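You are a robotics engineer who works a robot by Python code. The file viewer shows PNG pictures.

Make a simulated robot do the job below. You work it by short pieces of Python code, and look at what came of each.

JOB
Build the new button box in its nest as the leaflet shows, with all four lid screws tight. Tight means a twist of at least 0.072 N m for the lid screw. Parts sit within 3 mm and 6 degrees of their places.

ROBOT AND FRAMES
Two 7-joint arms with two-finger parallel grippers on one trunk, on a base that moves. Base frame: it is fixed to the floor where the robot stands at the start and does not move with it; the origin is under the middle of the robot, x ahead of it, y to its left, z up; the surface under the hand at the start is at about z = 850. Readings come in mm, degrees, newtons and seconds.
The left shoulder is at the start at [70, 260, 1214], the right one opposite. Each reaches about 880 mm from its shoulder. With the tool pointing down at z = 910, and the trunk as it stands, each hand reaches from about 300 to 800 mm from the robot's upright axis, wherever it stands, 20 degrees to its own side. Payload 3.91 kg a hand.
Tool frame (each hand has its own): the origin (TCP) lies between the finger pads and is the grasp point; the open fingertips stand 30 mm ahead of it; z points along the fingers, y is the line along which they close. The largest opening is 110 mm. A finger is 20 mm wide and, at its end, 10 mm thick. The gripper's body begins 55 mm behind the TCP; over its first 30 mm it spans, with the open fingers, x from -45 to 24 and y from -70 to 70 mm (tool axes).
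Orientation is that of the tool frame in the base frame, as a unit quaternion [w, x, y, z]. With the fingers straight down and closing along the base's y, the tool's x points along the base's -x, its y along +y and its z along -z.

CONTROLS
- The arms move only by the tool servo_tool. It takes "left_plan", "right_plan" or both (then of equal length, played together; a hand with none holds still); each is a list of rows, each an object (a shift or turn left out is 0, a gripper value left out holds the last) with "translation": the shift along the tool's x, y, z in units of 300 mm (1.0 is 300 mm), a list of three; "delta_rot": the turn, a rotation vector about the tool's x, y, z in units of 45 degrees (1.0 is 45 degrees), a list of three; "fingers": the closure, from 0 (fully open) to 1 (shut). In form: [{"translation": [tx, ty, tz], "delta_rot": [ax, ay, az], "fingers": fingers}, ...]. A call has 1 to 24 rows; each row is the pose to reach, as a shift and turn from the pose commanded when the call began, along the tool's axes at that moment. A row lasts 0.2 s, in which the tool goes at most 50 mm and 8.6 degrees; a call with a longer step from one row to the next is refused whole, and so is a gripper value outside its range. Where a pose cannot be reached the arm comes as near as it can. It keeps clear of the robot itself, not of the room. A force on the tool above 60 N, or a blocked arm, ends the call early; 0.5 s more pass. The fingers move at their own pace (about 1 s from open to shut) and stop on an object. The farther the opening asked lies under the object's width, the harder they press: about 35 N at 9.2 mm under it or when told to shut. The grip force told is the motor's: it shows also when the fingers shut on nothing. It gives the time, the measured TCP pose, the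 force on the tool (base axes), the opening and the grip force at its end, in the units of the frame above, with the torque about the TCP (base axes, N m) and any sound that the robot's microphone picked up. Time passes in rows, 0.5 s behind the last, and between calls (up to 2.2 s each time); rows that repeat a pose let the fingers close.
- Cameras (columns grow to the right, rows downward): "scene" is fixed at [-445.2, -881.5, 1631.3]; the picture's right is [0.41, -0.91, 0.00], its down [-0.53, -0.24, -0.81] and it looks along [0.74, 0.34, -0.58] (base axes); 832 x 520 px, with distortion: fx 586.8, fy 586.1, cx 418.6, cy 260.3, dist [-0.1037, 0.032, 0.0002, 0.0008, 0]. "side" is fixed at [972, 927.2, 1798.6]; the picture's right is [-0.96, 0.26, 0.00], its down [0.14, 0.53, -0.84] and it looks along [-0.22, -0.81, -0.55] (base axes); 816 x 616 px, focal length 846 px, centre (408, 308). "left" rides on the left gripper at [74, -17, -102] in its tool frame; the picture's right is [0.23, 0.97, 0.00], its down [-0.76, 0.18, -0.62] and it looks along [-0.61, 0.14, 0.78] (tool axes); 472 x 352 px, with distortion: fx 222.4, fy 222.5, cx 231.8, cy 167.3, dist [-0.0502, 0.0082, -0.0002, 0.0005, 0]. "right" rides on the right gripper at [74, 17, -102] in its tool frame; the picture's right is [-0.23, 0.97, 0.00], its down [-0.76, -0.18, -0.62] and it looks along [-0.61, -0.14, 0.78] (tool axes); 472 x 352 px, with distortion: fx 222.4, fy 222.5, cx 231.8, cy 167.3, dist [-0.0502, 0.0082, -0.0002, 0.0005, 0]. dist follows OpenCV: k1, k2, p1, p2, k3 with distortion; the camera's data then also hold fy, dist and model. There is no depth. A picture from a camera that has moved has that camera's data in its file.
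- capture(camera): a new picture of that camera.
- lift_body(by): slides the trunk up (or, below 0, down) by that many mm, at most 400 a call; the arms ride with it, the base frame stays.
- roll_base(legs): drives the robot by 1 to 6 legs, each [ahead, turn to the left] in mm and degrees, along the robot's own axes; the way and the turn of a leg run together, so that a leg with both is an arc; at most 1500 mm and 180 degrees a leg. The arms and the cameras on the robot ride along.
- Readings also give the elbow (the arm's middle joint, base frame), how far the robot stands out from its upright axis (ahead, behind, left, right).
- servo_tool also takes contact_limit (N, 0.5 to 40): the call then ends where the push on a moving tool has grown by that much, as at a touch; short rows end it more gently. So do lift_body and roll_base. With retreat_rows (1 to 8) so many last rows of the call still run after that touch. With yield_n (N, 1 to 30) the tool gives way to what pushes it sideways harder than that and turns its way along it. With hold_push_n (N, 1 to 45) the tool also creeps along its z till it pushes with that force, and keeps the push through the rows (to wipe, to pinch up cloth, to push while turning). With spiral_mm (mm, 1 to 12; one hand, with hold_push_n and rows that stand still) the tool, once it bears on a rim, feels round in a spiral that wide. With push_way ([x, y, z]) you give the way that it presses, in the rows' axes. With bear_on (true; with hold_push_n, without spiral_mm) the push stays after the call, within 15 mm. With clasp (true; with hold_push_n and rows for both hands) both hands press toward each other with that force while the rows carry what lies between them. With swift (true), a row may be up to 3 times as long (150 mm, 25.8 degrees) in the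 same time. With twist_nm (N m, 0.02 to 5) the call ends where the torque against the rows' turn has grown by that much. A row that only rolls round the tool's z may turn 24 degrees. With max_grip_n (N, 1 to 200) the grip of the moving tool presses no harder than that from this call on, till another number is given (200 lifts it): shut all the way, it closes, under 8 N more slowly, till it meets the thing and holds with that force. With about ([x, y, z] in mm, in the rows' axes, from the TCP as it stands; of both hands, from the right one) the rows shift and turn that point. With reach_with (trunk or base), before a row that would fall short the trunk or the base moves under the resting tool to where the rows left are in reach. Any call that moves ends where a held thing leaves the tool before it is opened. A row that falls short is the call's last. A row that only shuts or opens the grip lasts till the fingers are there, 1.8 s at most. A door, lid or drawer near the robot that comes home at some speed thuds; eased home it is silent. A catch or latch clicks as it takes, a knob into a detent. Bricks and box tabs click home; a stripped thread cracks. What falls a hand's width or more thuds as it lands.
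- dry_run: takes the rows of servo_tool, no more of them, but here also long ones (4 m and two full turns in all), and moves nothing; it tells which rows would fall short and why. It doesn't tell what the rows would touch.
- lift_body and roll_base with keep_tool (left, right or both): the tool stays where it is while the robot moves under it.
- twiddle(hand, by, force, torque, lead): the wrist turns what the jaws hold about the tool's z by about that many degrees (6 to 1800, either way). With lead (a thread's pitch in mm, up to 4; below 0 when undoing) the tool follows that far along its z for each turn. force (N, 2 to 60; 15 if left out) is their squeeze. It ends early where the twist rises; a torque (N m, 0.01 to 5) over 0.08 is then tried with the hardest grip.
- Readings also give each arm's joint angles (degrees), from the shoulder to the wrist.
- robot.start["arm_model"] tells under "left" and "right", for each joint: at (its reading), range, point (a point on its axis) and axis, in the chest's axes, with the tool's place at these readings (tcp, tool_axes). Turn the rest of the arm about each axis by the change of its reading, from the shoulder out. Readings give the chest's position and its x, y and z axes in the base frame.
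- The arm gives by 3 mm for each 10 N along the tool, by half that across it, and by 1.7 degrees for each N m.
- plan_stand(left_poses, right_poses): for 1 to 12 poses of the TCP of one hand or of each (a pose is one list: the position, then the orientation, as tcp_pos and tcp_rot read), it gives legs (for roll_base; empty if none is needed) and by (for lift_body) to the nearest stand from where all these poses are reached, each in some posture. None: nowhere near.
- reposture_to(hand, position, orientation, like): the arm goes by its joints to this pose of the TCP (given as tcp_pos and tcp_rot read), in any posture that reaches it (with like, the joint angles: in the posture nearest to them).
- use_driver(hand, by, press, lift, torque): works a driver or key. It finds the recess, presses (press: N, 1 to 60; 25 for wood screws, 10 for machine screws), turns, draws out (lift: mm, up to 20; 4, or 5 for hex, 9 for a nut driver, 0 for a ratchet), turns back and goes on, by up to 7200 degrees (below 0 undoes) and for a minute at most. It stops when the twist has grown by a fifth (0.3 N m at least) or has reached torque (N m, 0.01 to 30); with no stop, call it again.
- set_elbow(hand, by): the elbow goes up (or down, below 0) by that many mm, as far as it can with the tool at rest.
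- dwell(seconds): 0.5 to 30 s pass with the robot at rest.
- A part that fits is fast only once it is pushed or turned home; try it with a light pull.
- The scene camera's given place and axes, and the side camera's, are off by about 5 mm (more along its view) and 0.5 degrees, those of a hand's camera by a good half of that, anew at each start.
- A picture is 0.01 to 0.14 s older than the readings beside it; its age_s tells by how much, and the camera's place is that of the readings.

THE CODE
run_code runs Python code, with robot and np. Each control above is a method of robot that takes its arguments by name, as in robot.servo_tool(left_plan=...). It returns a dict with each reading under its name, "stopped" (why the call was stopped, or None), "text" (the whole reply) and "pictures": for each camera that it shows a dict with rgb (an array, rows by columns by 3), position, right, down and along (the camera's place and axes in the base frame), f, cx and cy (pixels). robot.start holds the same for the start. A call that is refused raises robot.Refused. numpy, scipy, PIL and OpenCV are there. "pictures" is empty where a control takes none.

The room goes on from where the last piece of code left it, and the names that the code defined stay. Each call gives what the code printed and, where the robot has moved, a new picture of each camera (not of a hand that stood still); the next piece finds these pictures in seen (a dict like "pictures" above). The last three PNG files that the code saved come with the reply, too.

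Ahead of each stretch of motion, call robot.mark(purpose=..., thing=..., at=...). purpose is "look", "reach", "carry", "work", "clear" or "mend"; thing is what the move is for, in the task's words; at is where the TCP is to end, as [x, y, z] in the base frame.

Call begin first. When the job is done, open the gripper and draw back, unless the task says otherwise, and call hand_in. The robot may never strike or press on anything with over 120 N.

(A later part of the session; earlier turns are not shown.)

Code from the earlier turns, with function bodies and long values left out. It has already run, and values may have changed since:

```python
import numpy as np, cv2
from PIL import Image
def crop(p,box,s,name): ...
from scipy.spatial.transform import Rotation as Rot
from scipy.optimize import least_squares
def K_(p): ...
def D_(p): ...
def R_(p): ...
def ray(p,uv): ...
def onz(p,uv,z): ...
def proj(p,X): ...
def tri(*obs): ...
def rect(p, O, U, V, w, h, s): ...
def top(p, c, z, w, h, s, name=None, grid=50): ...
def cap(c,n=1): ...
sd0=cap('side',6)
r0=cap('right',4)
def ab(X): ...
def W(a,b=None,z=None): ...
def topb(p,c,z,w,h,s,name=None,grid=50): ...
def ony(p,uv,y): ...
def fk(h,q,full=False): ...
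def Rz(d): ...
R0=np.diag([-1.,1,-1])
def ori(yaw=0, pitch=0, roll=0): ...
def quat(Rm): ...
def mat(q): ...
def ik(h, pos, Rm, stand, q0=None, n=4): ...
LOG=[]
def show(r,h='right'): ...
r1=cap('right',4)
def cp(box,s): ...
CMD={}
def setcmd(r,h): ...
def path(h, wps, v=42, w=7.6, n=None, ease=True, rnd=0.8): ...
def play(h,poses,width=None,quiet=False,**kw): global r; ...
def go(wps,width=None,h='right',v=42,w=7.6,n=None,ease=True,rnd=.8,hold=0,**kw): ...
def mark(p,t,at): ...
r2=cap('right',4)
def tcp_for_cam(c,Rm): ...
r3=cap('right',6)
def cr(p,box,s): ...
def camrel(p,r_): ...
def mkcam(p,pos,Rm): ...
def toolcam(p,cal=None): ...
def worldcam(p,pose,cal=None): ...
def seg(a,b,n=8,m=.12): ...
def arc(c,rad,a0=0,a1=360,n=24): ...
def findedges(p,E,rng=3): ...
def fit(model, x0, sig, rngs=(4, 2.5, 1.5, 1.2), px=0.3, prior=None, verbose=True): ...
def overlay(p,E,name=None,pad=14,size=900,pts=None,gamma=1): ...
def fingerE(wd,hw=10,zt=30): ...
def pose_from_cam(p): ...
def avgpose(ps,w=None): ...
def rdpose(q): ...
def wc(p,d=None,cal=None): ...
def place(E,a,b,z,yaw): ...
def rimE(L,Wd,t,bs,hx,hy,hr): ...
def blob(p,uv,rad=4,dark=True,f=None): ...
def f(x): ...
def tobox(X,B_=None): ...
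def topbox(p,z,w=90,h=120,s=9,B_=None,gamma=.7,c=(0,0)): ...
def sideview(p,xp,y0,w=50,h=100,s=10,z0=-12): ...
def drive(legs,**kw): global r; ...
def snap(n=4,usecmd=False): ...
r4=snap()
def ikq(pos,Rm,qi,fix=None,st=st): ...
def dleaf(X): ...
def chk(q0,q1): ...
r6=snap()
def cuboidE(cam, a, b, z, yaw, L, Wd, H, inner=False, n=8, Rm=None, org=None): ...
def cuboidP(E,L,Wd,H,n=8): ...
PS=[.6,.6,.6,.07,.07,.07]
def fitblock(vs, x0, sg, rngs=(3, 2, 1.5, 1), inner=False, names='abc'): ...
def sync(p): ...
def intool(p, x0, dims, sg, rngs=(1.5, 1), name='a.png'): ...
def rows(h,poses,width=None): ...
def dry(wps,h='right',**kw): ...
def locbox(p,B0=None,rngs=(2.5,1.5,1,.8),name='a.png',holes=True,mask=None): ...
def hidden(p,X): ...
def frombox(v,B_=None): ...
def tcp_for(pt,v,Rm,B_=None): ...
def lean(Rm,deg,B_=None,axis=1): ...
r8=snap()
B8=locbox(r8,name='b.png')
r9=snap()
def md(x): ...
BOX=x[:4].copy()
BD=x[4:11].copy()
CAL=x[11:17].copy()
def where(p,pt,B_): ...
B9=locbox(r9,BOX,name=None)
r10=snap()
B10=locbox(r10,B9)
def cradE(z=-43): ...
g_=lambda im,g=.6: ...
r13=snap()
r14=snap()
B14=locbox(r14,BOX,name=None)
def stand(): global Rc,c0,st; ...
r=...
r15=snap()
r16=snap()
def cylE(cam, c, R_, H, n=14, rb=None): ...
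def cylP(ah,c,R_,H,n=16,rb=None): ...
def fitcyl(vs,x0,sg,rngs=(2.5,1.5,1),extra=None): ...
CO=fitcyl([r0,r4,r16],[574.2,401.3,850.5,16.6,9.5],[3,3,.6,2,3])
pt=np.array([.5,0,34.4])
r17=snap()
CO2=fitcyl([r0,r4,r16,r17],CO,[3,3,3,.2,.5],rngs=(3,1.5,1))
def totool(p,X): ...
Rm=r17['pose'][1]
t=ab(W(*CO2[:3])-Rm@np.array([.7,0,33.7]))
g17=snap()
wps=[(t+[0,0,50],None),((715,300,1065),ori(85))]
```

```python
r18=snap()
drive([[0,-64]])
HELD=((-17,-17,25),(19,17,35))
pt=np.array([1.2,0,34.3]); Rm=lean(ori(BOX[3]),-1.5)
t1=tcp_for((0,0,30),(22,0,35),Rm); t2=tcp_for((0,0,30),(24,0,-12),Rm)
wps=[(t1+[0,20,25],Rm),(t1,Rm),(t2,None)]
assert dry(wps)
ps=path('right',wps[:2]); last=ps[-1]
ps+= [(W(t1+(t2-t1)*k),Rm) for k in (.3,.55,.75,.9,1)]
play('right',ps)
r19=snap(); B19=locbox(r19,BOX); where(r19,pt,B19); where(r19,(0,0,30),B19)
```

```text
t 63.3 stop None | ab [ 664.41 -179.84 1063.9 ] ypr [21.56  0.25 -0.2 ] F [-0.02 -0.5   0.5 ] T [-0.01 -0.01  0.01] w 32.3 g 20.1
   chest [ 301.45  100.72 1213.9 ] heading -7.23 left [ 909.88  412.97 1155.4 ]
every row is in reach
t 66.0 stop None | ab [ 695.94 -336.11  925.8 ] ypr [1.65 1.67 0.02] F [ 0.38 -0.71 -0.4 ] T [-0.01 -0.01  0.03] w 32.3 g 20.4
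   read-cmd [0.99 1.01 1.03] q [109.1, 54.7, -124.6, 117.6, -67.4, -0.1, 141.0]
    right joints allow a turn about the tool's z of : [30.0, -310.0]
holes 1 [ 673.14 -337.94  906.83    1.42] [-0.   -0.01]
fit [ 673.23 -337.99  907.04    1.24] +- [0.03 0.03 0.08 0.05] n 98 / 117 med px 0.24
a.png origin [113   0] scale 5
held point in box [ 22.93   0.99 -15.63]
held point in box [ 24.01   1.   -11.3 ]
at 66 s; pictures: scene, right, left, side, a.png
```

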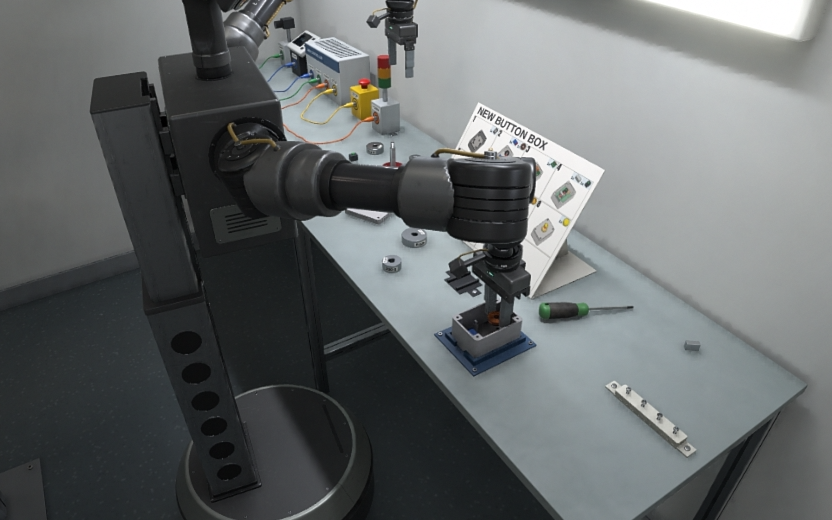

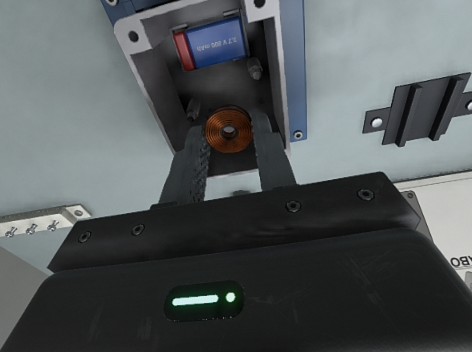

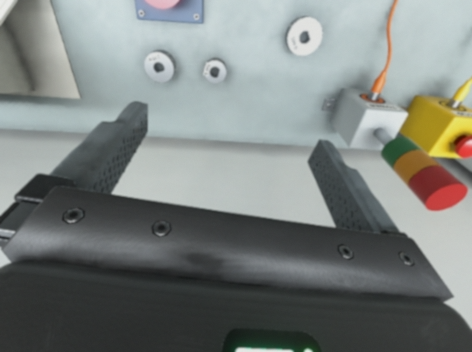

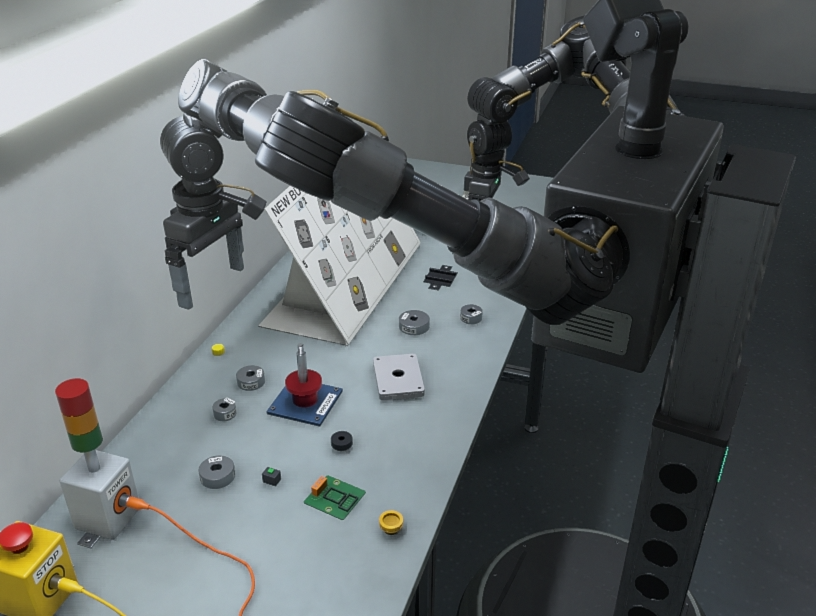

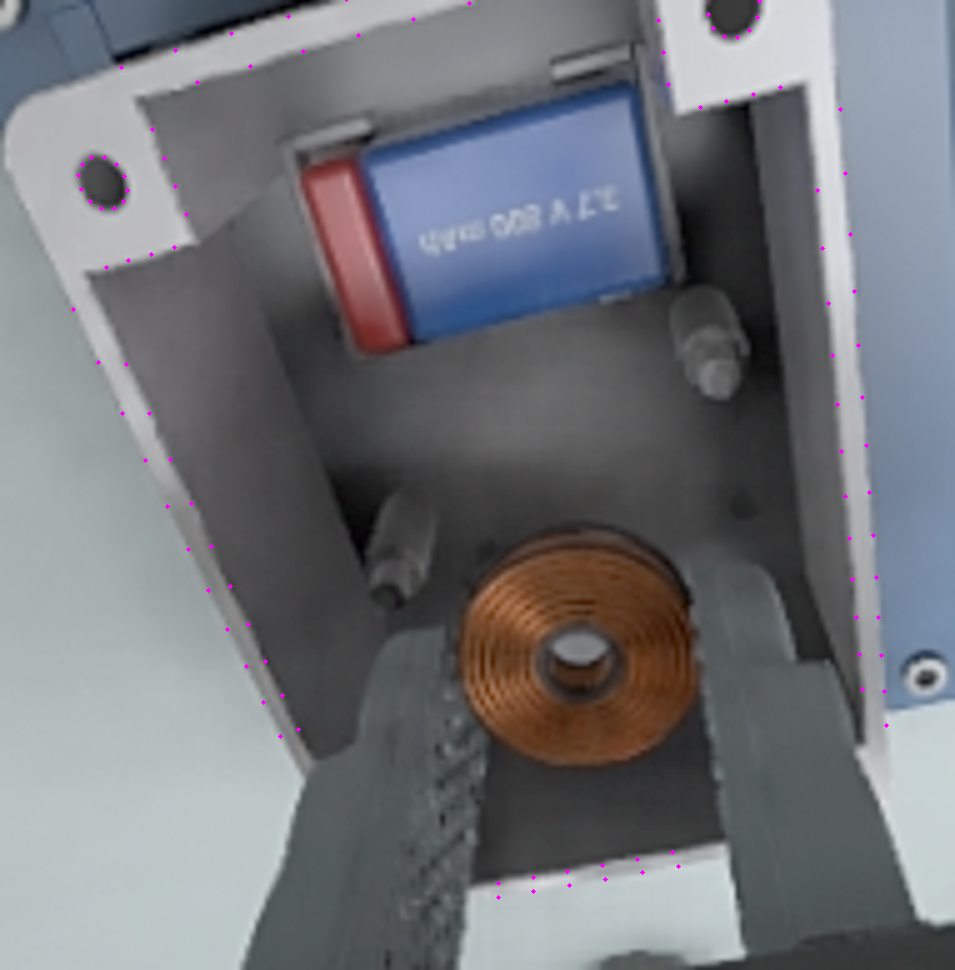

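```python
HB=((-22,-12,23),(22,12,38)); HC=((-17,-17,25),(19,17,35))
items=[(r0,None,None),(r1,None,None),(r2,None,None),(r8,HB,B8),(r9,HB,B9),(r10,HB,B10),(r14,None,B14),(r19,HC,B19)]
keep=[];d0=[]
for i,(p,H_,B_) in enumerate(items):
    HELD=H_; keep.append(~hidden(p,place(rimE(*BD)[:,0],*BOX)))
    d0+=list([[-.54,-.87,.24,-.06,.02,-.05],[.33,.37,.03,0,0,0],[-.15,.45,.41,0,0,0]][i]) if B_ is None else [*(BOX-B_)[:3],0,0,0]
HELD=HC; nv=len(items)
x0=np.r_[BOX,BD,CAL,9.6,30,d0]; pr=np.r_[BOX,BD,np.zeros(6),10,30,np.zeros(6*nv)]; sg=np.r_[9,9,9,3,3,3,1,2,3,3,.5,2,2,2,.3,.3,.3,.5,.3,PS*nv]
def md(x):
    E=rimE(*x[4:11]); return [(wc(it[0],x[19+6*i:25+6*i],x[11:17]),place(E[keep[i]],*x[:4])) for i,it in enumerate(items)]+[(toolcam(p,x[11:17]),fingerE(p['w'],x[17],x[18])) for p in (r0,r3,r6)]
x=fit(md,x0,sg,rngs=(1.2,.9),prior=pr,px=.4)
BOX=x[:4].copy();BD=x[4:11].copy();CAL=x[11:17].copy(); VW=[wc(it[0],x[19+6*i:25+6*i]) for i,it in enumerate(items)]
def locbox(p,B0=None,name='a.png',E=None,rngs=(1.2,.9),holes=True):
    # refines the picture's tool pose against the fixed box; returns the box place
    B0=np.array(BOX if B0 is None else B0,float); c=wc(p); d=np.zeros(6); sg=np.array([2,2,1.5,.08,.08,.15])
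    if holes:
        ob=[];kp=[]
        for k in [(1,1),(1,-1),(-1,1),(-1,-1)]:
            X=place(np.array((k[0]*BD[4],k[1]*BD[5],0)),*B0); uv=proj(c,X); rp=2.3*260/np.linalg.norm(X-c['position'])
            if not(7<uv[0]<464 and 7<uv[1]<346) or hidden(p,X[None])[0]: continue
            u2=blob(p,uv,rp*1.9+1)
            if np.linalg.norm(u2-uv)<rp*1.6+1: ob.append(u2);kp.append(X)
        if ob: d=least_squares(lambda d:np.r_[(proj(wc(p,d),np.array(kp))-ob).ravel()/.3,d/(sg*[.5,.5,.4,1,1,1])],d,loss='soft_l1').x
    E=place(rimE(*BD) if E is None else E,*B0); E=E[~hidden(p,E[:,0])]
    d=fit(lambda d:[(wc(p,d),E)],d,sg,rngs=rngs,prior=np.zeros(6),px=.5)
    p['pose']=(p['pose'][0]+W(d[:3]),Rot.from_rotvec(W(np.radians(d[3:6]))).as_matrix()@p['pose'][1])
    if name: overlay(wc(p),E,name,size=1000,gamma=.7)
    return B0
locbox(r19,name=None); where(r19,(0,0,30),BOX)
def cyltool(p,x0,R_,H,sg=(2,.5,.7),rngs=(2,1),skip=25):
    c=toolcam(p); f=lambda x:np.vstack([arc((x[0],x[1],x[2]),R_,-50,50,12),arc((x[0],x[1],x[2]-H),R_,90+skip,270-skip,16)])
    x=fit(lambda x:[(c,f(x))],x0,sg,rngs=rngs); return x
cyltool(r18,[1.2,0,34.3],16.8,8)
E=np.vstack([arc((14,-26,-30),4.5,n=14),arc((14,-26,-23),2.2,n=10),arc((-6,26,-30),4.5,n=14),arc((-6,26,-23),2.2,n=10),arc((28,0,-40.5),4)])
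overlay(wc(r19),place(E,*BOX),'a.png',gamma=.55); locbox(r13,name=None); overlay(wc(r13),place(E,*BOX),'b.png',gamma=.55);
```

```text
fit [ 671.77 -337.61  907.22    1.32   54.34   39.67    2.79   15.43   45.98   30.97    2.33    0.26    1.4    -3.18    0.23   -0.01    0.03    9.52   30.04
   -0.2    -0.97    0.1    -0.05    0.02   -0.03    0.21    0.4     0.04    0.02   -0.01    0.01   -0.14    0.47    0.48    0.      0.     -0.02    0.36
   -0.43   -0.44   -0.01   -0.01   -0.02   -0.07    0.39   -0.17   -0.03   -0.      0.      1.21    0.56    0.13    0.01   -0.01   -0.04    0.01   -0.73
   -0.14   -0.02    0.02    0.02   -1.38    0.32   -0.     -0.01   -0.01    0.07] +- [0.23 0.25 0.53 0.08 0.11 0.08 0.03 0.05 0.09 0.07 0.02 0.14 0.21 0.33 0.05 0.06 0.08 0.04 0.29 0.45 0.41 0.46 0.06 0.06 0.05 0.36 0.33 0.45 0.07 0.07 0.06
 0.25 0.24 0.26 0.07 0.07 0.05 0.38 0.32 0.41 0.07 0.07 0.06 0.24 0.24 0.27 0.07 0.07 0.05 0.24 0.24 0.3  0.07 0.07 0.05 0.32 0.27 0.3  0.07 0.07 0.05 0.26
 0.25 0.28 0.07 0.06 0.05] n 1166 / 1285 med px 0.11
fit [-1.38  0.35 -0.01 -0.01 -0.01  0.11] +- [0.05 0.07 0.12 0.08 0.07 0.06] n 101 / 117 med px 0.21
held point in box [ 24.1    0.93 -11.48]
fit [ 1.2  -0.23 35.47] +- [0.17 0.09 0.3 ] n 28 / 28 med px 0.09
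a.png origin [171  50] scale 8
fit [-0.11  0.21  1.04  0.    0.   -0.02] +- [0.05 0.06 0.1  0.08 0.07 0.06] n 82 / 83 med px 0.19
b.png origin [230  75] scale 7
at 66 s; pictures: a.png, b.png
```

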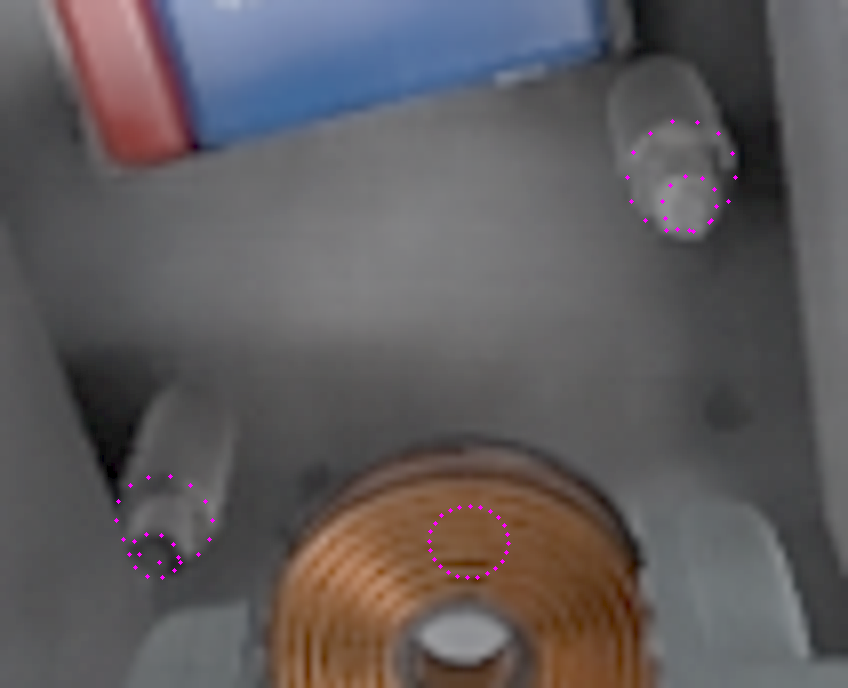

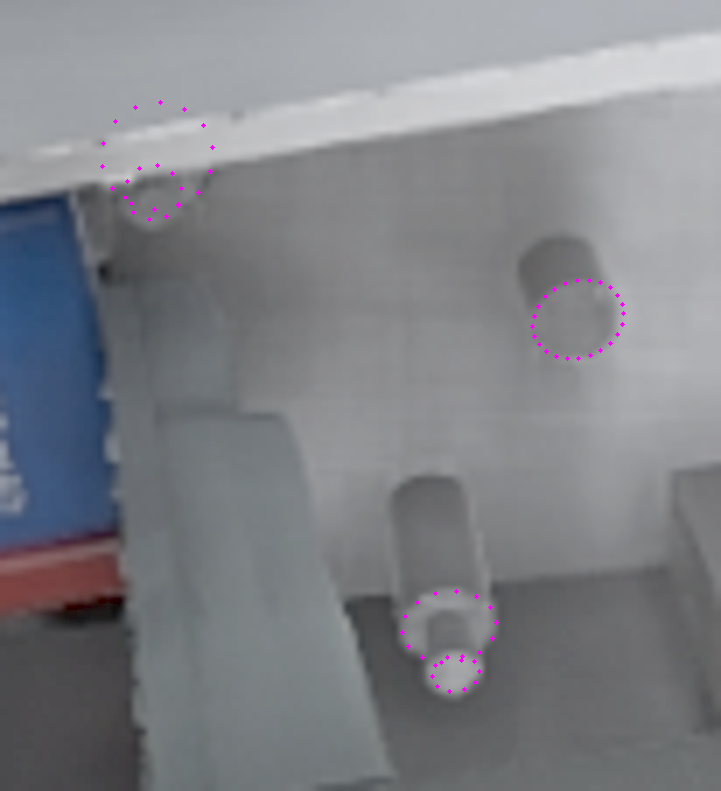

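```python
TIP=(0,0,30); pt=np.array([1.2,0,35.2])
def step(p,pt_,v,Rm=None,via=None,**kw):
    sync(p); Rn=p['pose'][1] if Rm is None else Rm
    wps=[(tcp_for(pt_,u,Rn),Rn) for u in (via or [])+[v]]
    return go(wps,**kw)
def look(pts,name=None,**kw):
    p=snap(); locbox(p,name=name,**kw)
    e=Rot.from_matrix(Rz(35-BOX[3])@p['pose'][1]@R0).as_euler('ZYX',degrees=True); print('tool ypr in box',e*[1,-1,1])
    for q in pts: where(p,q,BOX)
    return p
step(r19,TIP,(28.2,0,-26.5),lean(ori(BOX[3]),-1.2),via=[(27.8,0,-17)],v=4,contact_limit=4)
r20=look([TIP,pt])
```

```text
Traceback (most recent call last):
  File "code46", line 12, in <module>
    step(r19,TIP,(28.2,0,-26.5),lean(ori(BOX[3]),-1.2),via=[(27.8,0,-17)],v=4,contact_limit=4)
    ~~~~^^^^^^^^^^^^^^^^^^^^^^^^^^^^^^^^^^^^^^^^^^^^^^^^^^^^^^^^^^^^^^^^^^^^^^^^^^^^^^^^^^^^^^
TypeError: step() got multiple values for argument 'v'
at 66 s; pictures: none, as the robot has not moved
```

```python
def step(p,pt_,tg,Rm=None,via=None,**kw):
    sync(p); Rn=p['pose'][1] if Rm is None else Rm
    wps=[(tcp_for(pt_,u,Rn),Rn) for u in (via or [])+[tg]]
    return go(wps,**kw)
step(r19,TIP,(28.2,0,-26.5),lean(ori(BOX[3]),-1.2),via=[(27.8,0,-17)],v=4,contact_limit=4)
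r20=look([TIP,pt])
```

```text
t 67.5 stop None | ab [ 701.01 -337.93  910.1 ] ypr [1.03 1.21 0.37] F [ 0.2  -0.11 -0.2 ] T [-0.03  0.    0.02] w 32.3 g 20.3
   read-cmd [ 1.67 -0.96 -0.61] q [106.7, 54.2, -124.7, 115.3, -65.9, -0.7, 139.9]
    right joints allow a turn about the tool's z of : [30.0, -310.0]
fit [-2.33  0.3   0.5   0.    0.02  0.14] +- [0.05 0.06 0.1  0.08 0.07 0.06] n 85 / 117 med px 0.16
tool ypr in box [-0.15  1.2   0.3 ]
held point in box [ 27.96  -0.87 -26.69]
held point in box [ 26.87  -0.84 -31.91]
at 68 s; pictures: scene, right, side
```

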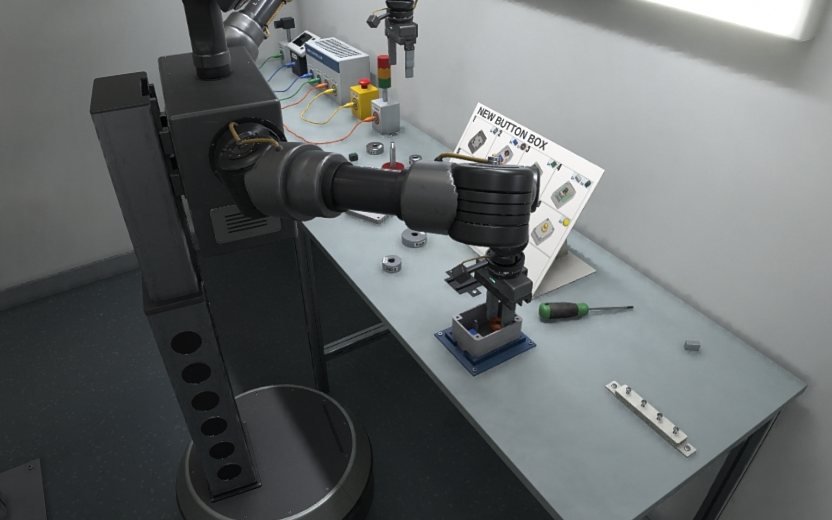

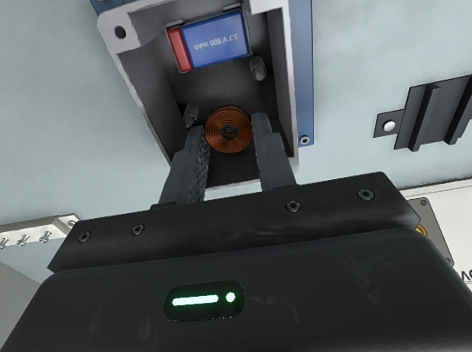

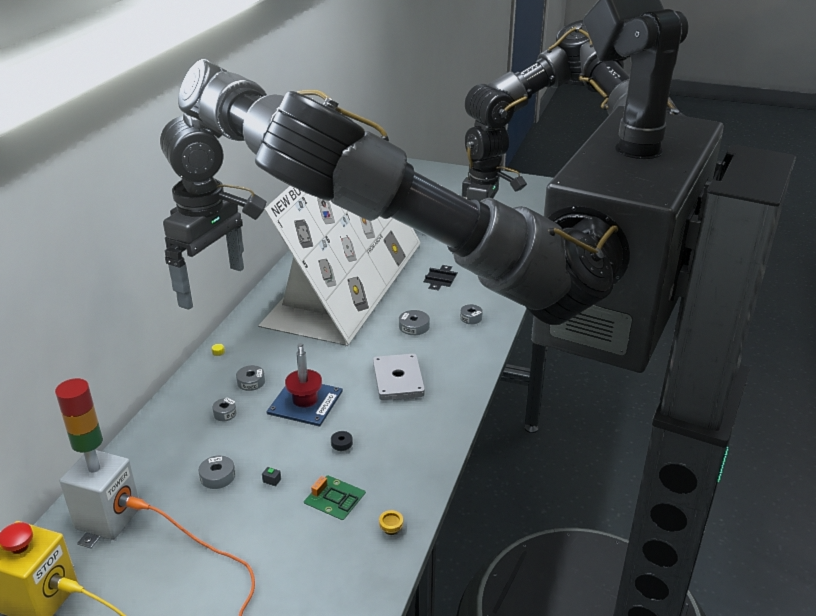

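```python
E=np.vstack([rimE(*BD),arc((14,-26,-30),4.5,n=14),arc((14,-26,-22),2.5,n=10),arc((-6,26,-30),4.5,n=14),arc((-6,26,-22),2.5,n=10)])
E=place(E,*BOX); E=E[~hidden(r20,E[:,0])]
overlay(wc(r20),E,'a.png',gamma=.55,size=1300);
print(ab(pose_from_cam(r20)[0]),ab(rdpose(r)[0]),ab(r20['pose'][0]),ab(r20['cmd'][0]))
a_,b_=fk('right',r['right_joint angles']); print(ab(np.array(r['chest axes']).T@a_+r['chest position']),ab(r['chest position']))
```

```text
a.png origin [100   0] scale 6
[ 701.88 -338.68  909.95] [ 701.01 -337.93  910.1 ] [ 699.11 -338.01  910.53] [ 699.33 -336.98  910.71]
[ 700.97 -338.21  909.79] [ 302.09   99.46 1215.4 ]
at 68 s; pictures: a.png
```

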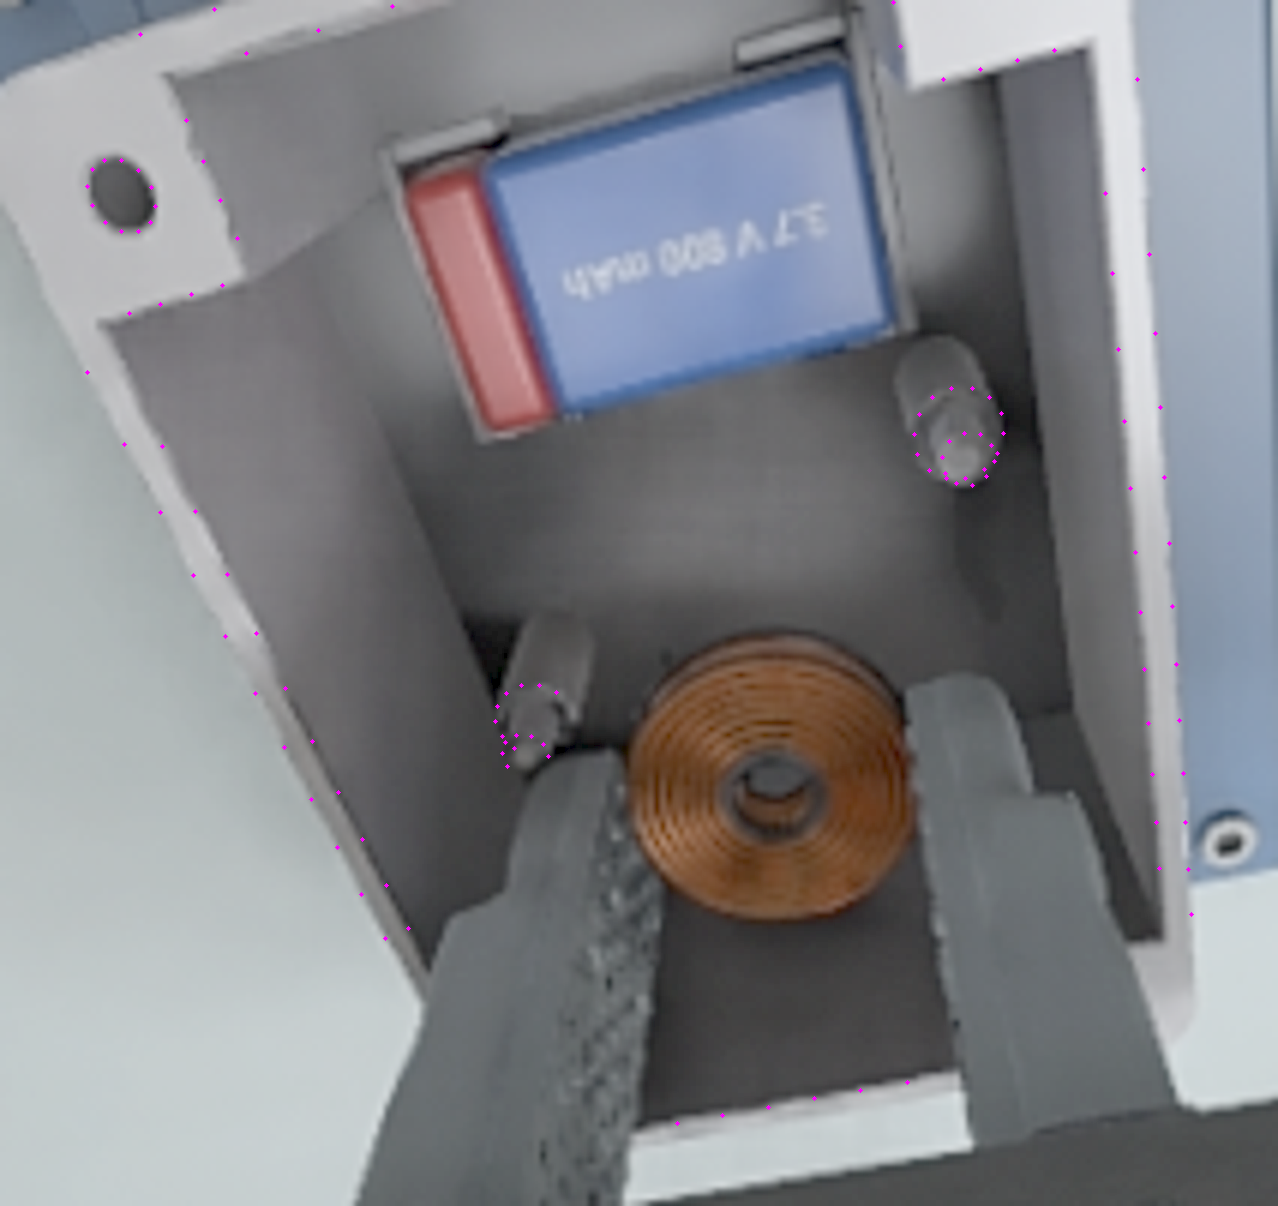

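```python
step(r20,TIP,(28.65,-.15,-28.3),n=2,quiet=True)
r21=look([TIP]); v=tobox(r21['pose'][0]+r21['pose'][1]@np.array(TIP,float))
assert abs(v[0]-28.7)<.7 and abs(v[1])<.8
step(r21,TIP,(28.8,0,-45.5),via=[(28.7,0,-29.3)],v=2,ease=False,contact_limit=3.5)
r22=look([TIP,pt]); crop(g_(r22['rgb']),(160,70,310,200),7,'a.png')
```

```text
fit [-2.8  -0.14 -0.09 -0.    0.01  0.07] +- [0.06 0.06 0.1  0.08 0.07 0.07] n 84 / 116 med px 0.20
tool ypr in box [-0.32  1.29  0.17]
held point in box [ 28.31  -0.54 -27.12]
t 69.1 stop stopped in row 2 (right hand): the force on the tool changed by as much as was asked; the commanded pose now lies on the row's line, as far along as the tool got | ab [ 702.51 -336.76  908.9 ] ypr [1.03 1.24 0.26] F [ 0.39 -0.21  0.9 ] T [-0.02  0.01  0.05] w 32.3 g 19.8
   read-cmd [0. 0. 0.] q [106.5, 54.0, -124.6, 115.1, -66.0, -0.8, 139.9]
    right joints allow a turn about the tool's z of : [30.0, -310.0]
    stopped in row 2 (right hand) : the force on the tool changed by as much as was asked; the commanded pose now lies on the row's line, as far along as the tool got
fit [-2.7  -0.34 -0.18 -0.    0.02  0.06] +- [0.05 0.06 0.1  0.08 0.07 0.06] n 83 / 116 med px 0.22
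tool ypr in box [-0.23  1.21  0.22]
held point in box [ 28.79  -0.65 -27.18]
held point in box [ 27.7   -0.62 -32.41]
at 69 s; pictures: scene, side, a.png
```

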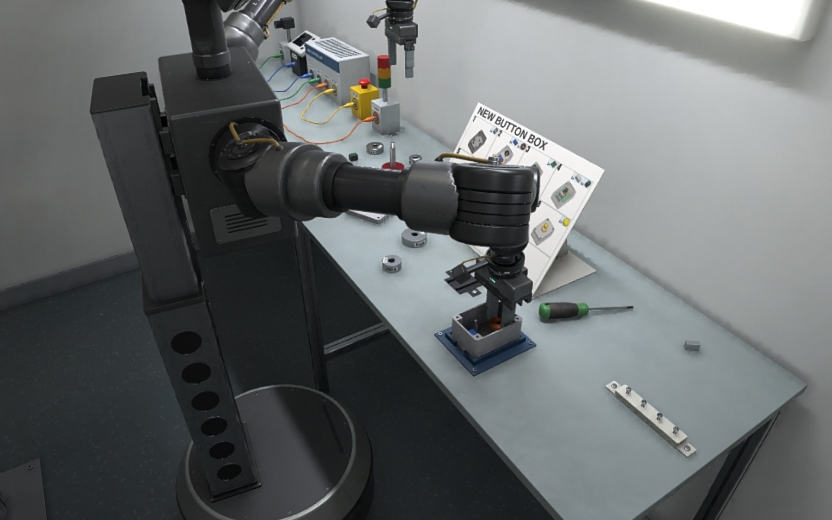

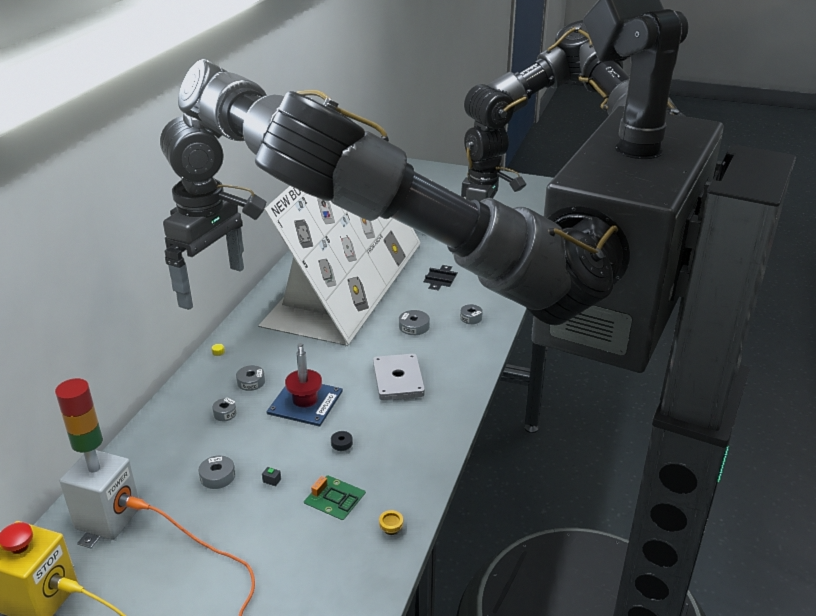

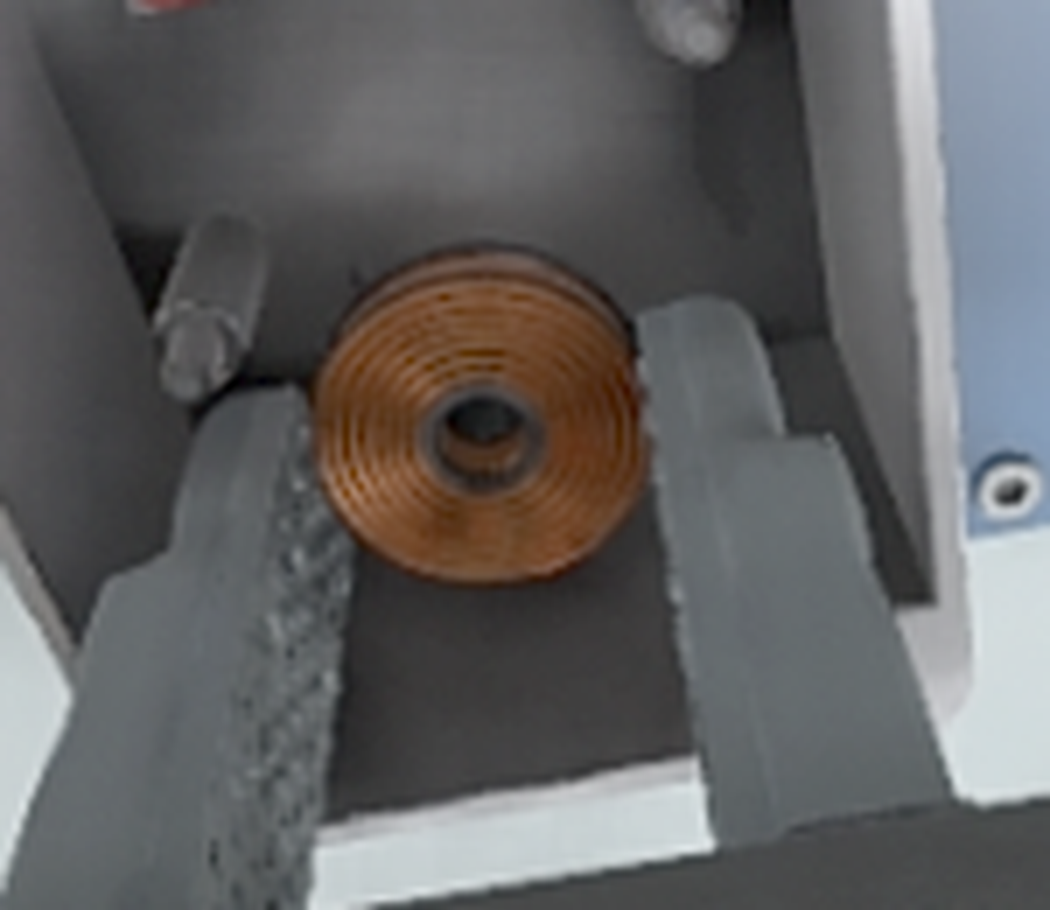

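```python
for q in LOG[-3:]: show(q)
# outline points of the +y and -y fingers at two openings give their x in the tool frame
def stereo(uv1,w1,uv2,w2,sy):
    c1=toolcam(r0);c2=dict(c1);c1=dict(c1)
    c1['position']=c1['position']-[0,sy*w1/2,0];c2['position']=c2['position']-[0,sy*w2/2,0]
    return tri((c1,uv1),(c2,uv2))
Image.fromarray(np.hstack([g_(cr(r3,(300,90,370,160),8)),g_(cr(r15,(235,100,305,170),8))])).save('a.png')
Image.fromarray(np.hstack([g_(cr(r3,(100,125,170,195),8)),g_(cr(r14,(160,115,230,185),8))])).save('b.png')
sd2=cap('side',3); sc2=cap('scene',3)
Image.fromarray(np.hstack([g_(cr(sd0,(665,490,715,565),10)),g_(cr(sc2,(470,270,545,345),10))])).save('c.png')
```

```text
t 67.5 stop None | ab [ 701.01 -337.93  910.1 ] ypr [1.03 1.21 0.37] F [ 0.2  -0.11 -0.2 ] T [-0.03  0.    0.02] w 32.3 g 20.3
t 68.1 stop None | ab [ 702.06 -336.83  908.9 ] ypr [0.92 1.38 0.18] F [ 0.43 -0.79  0.8 ] T [-0.07  0.01 -0.02] w 32.3 g 21.1
t 69.1 stop stopped in row 2 (right hand): the force on the tool changed by as much as was asked; the commanded pose now lies on the row's line, as far along as the tool got | ab [ 702.51 -336.76  908.9 ] ypr [1.03 1.24 0.26] F [ 0.39 -0.21  0.9 ] T [-0.02  0.01  0.05] w 32.3 g 19.8
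at 69 s; pictures: a.png, b.png, c.png
```

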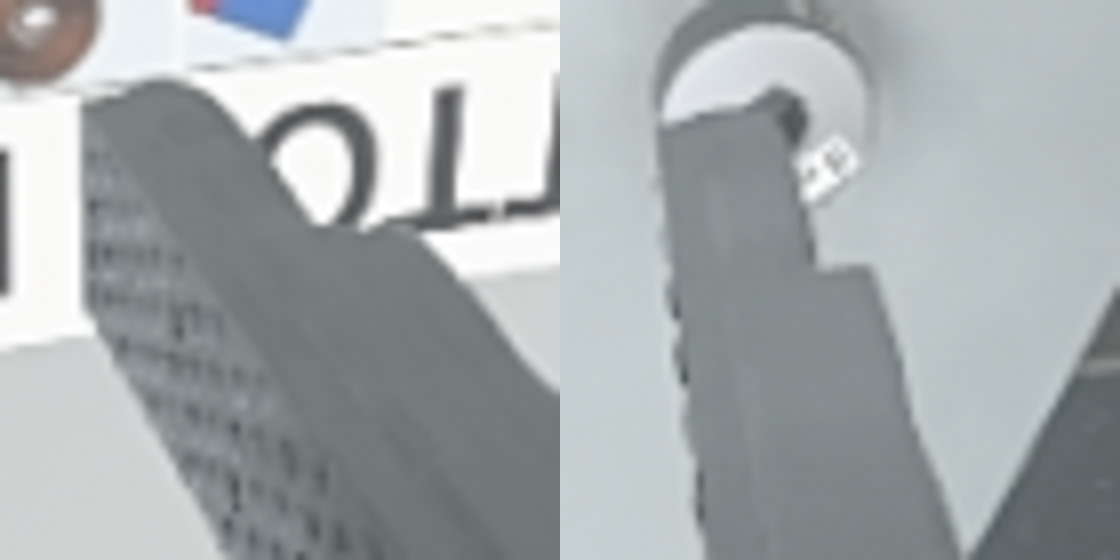

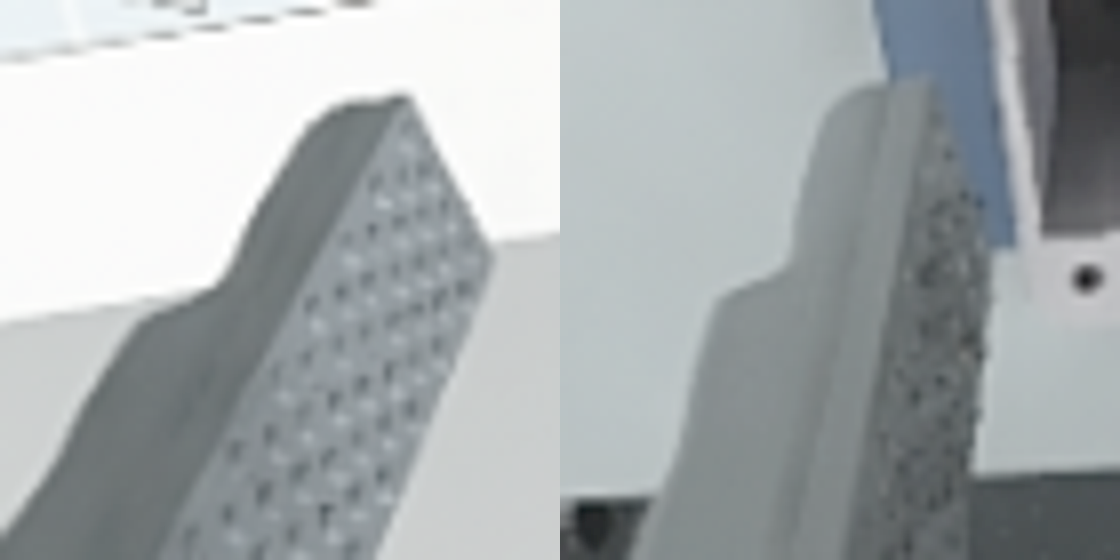

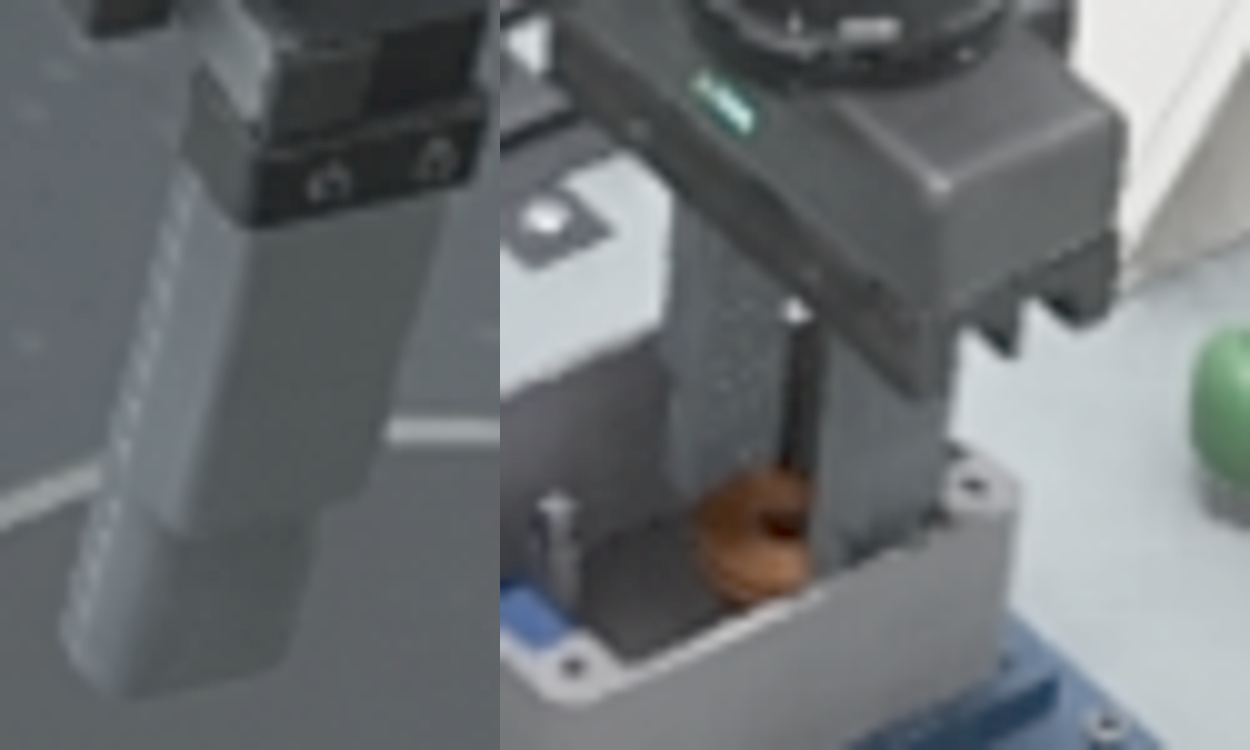

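```python
print('step +y',stereo((351.4,118.5),110,(273.25,132.75),26.4,1))
print('step -y',stereo((117,164.5),110,(179.25,152),26.4,-1))
print('pad  +y',stereo((309.8,102),110,(247,114.9),26.4,1))
print('pad  -y',stereo((150.5,136.2),110,(205.8,123.6),26.4,-1))
print('root +y',stereo((339,118),110,(266.6,133),26.4,1),'root -y',stereo((127,160.3),110,(188.4,148),26.4,-1))
```

```text
step +y (array([ 9.31, 14.21,  1.07]), [0.31, 0.31])
step -y (array([  8.56, -15.16,   2.8 ]), [0.1, 0.1])
pad  +y (array([ 8.05,  1.12, 32.97]), [0.11, 0.11])
pad  -y (array([ 8.38, -1.39, 32.57]), [0.12, 0.12])
root +y (array([ 5.78, 10.99,  9.05]), [0.17, 0.17]) root -y (array([  7.44, -10.5 ,   7.17]), [0.13, 0.13])
at 69 s; pictures: none, as the robot has not moved
```

```python
Rm=lean(ori(BOX[3]),-4.3)
step(r22,TIP,(28.7,0,-26.3),Rm,n=3,quiet=True)
r23=look([TIP]); v=tobox(r23['pose'][0]+r23['pose'][1]@np.array(TIP,float))
assert abs(v[0]-28.7)<1 and abs(v[1])<1
step(r23,TIP,(28.9,0,-45.5),via=[(28.8,0,-28.5)],v=2,ease=False,contact_limit=3.5)
r24=look([TIP,pt]); crop(g_(r24['rgb']),(160,70,310,200),7,'a.png')
```

```text
fit [-1.81 -1.23  1.21  0.   -0.03  0.02] +- [0.05 0.08 0.13 0.08 0.07 0.07] n 61 / 112 med px 0.22
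tool ypr in box [-0.27  4.15 -0.  ]
held point in box [ 28.33   0.06 -28.07]
t 72.2 stop None | ab [ 700.99 -337.21  892.2 ] ypr [1.03 4.06 0.04] F [-0.11  0.16  0.9 ] T [-0.01  0.01  0.01] w 32.3 g 20.4
   read-cmd [ 2.5  -0.23  0.56] q [101.6, 56.0, -120.8, 116.3, -65.6, -6.4, 139.4]
    right joints allow a turn about the tool's z of : [30.0, -310.0]
fit [-2.1  -0.24  0.48 -0.    0.01  0.16] +- [0.04 0.07 0.12 0.08 0.08 0.06] n 65 / 105 med px 0.26
tool ypr in box [-0.13  4.03  0.06]
held point in box [ 28.83  -0.24 -44.  ]
held point in box [ 28.    -0.23 -49.27]
at 72 s; pictures: scene, right, side, a.png
```

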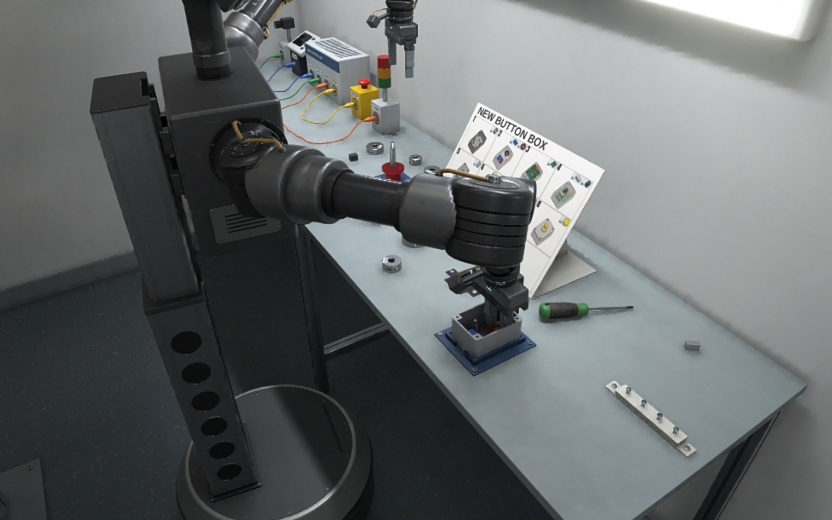

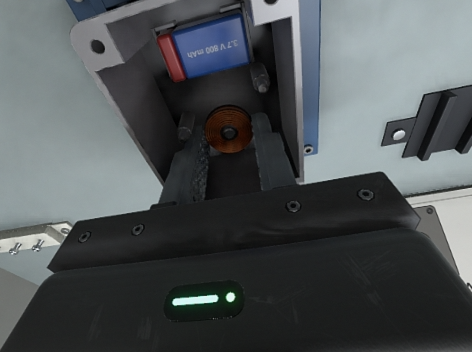

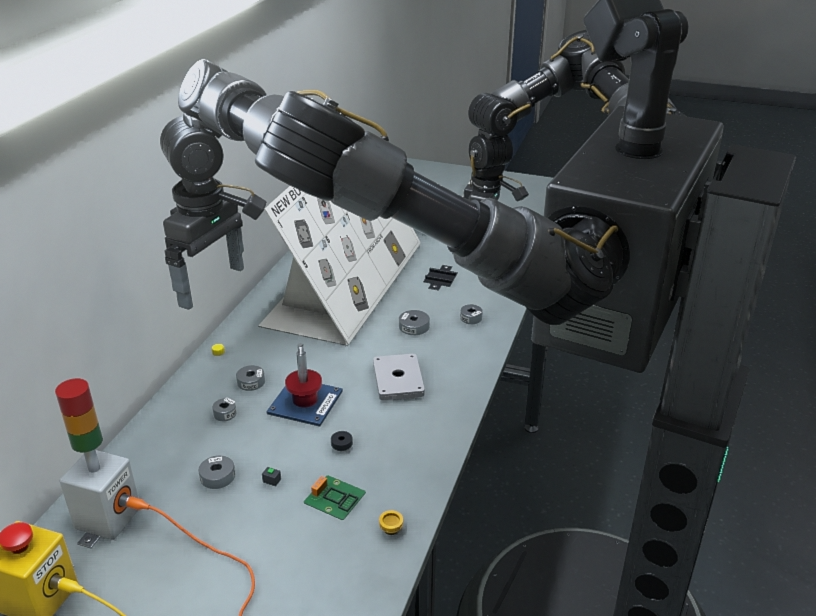

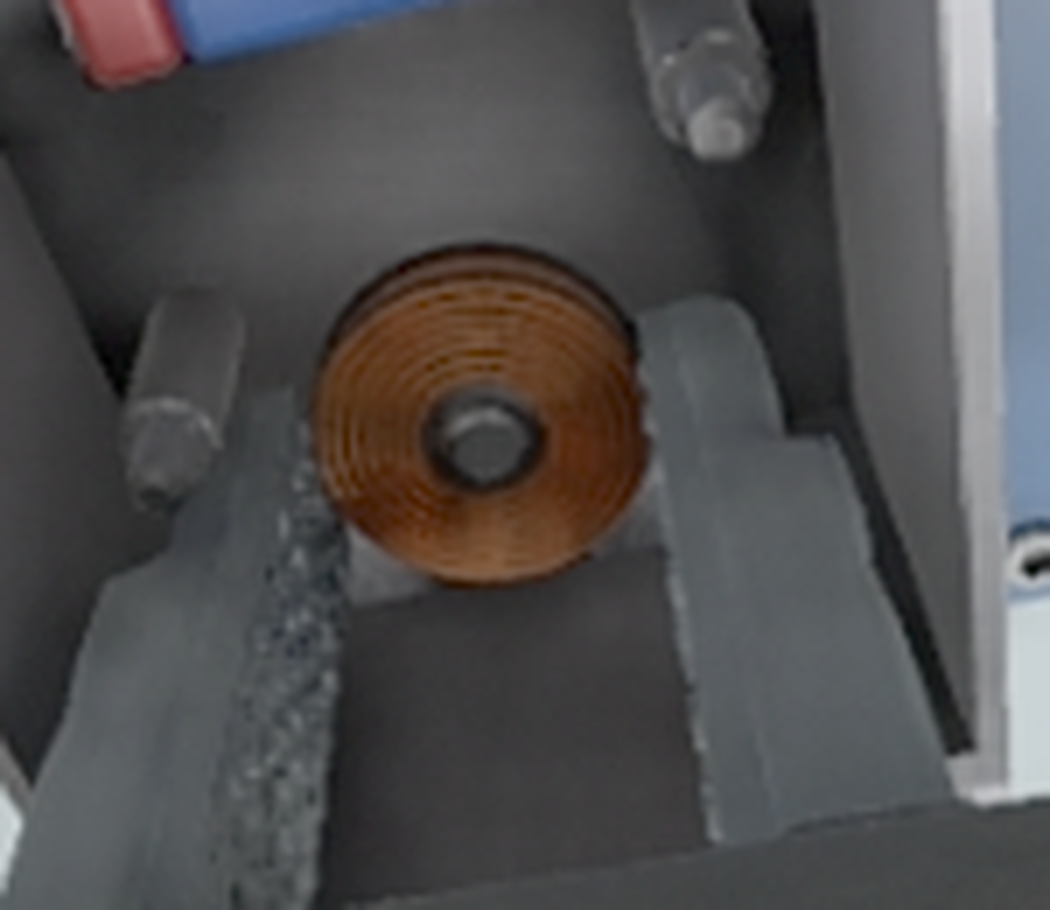

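```python
mark('clear','copper coil',(690,-250,1060))
sync(r24); p0=ab(CMD['right'][0])
go([(p0,None)],width=37,n=1,hold=1,quiet=True); show(r)
assert r['right_gripper_width']>35
ps=[(W(p0+d),CMD['right'][1]) for d in np.array([(0,0,3),(0,0,9),(-.2,0,17),(-.8,0,26),(-2.5,0,38),(-4,0,55)])]
c_=CMD['right']; CMD['right']=ps[-1]; ps+=path('right',[((700,-330,1000),ori(10))],ease=False); CMD['right']=c_
play('right',ps)
HELD=None; r25=look([]); crop(g_(r25['rgb'],.7),(140,0,320,170),6,'a.png')
```

```text
t 73.1 stop None | ab [ 701.13 -337.24  892.  ] ypr [1.03 4.06 0.04] F [-0.25  1.05  0.4 ] T [ 0.01  0.01 -0.01] w 37.0 g 0.1
t 75.2 stop None | ab [ 699.85 -328.61  997.6 ] ypr [10.04  0.16 -0.2 ] F [ 0.46 -0.66 -0.3 ] T [ 0.    0.03 -0.01] w 37.0 g 0.0
   read-cmd [-0.15  1.39 -2.4 ] q [118.1, 53.2, -121.3, 118.8, -75.0, 10.3, 135.1]
    right joints allow a turn about the tool's z of : [30.0, -310.0]
fit [-1.4   0.59  0.66  0.01 -0.01  0.12] +- [0.15 0.15 0.2  0.08 0.08 0.07] n 122 / 154 med px 0.15
tool ypr in box [ 8.87  0.14 -0.22]
at 75 s; pictures: scene, right, side, a.png
```

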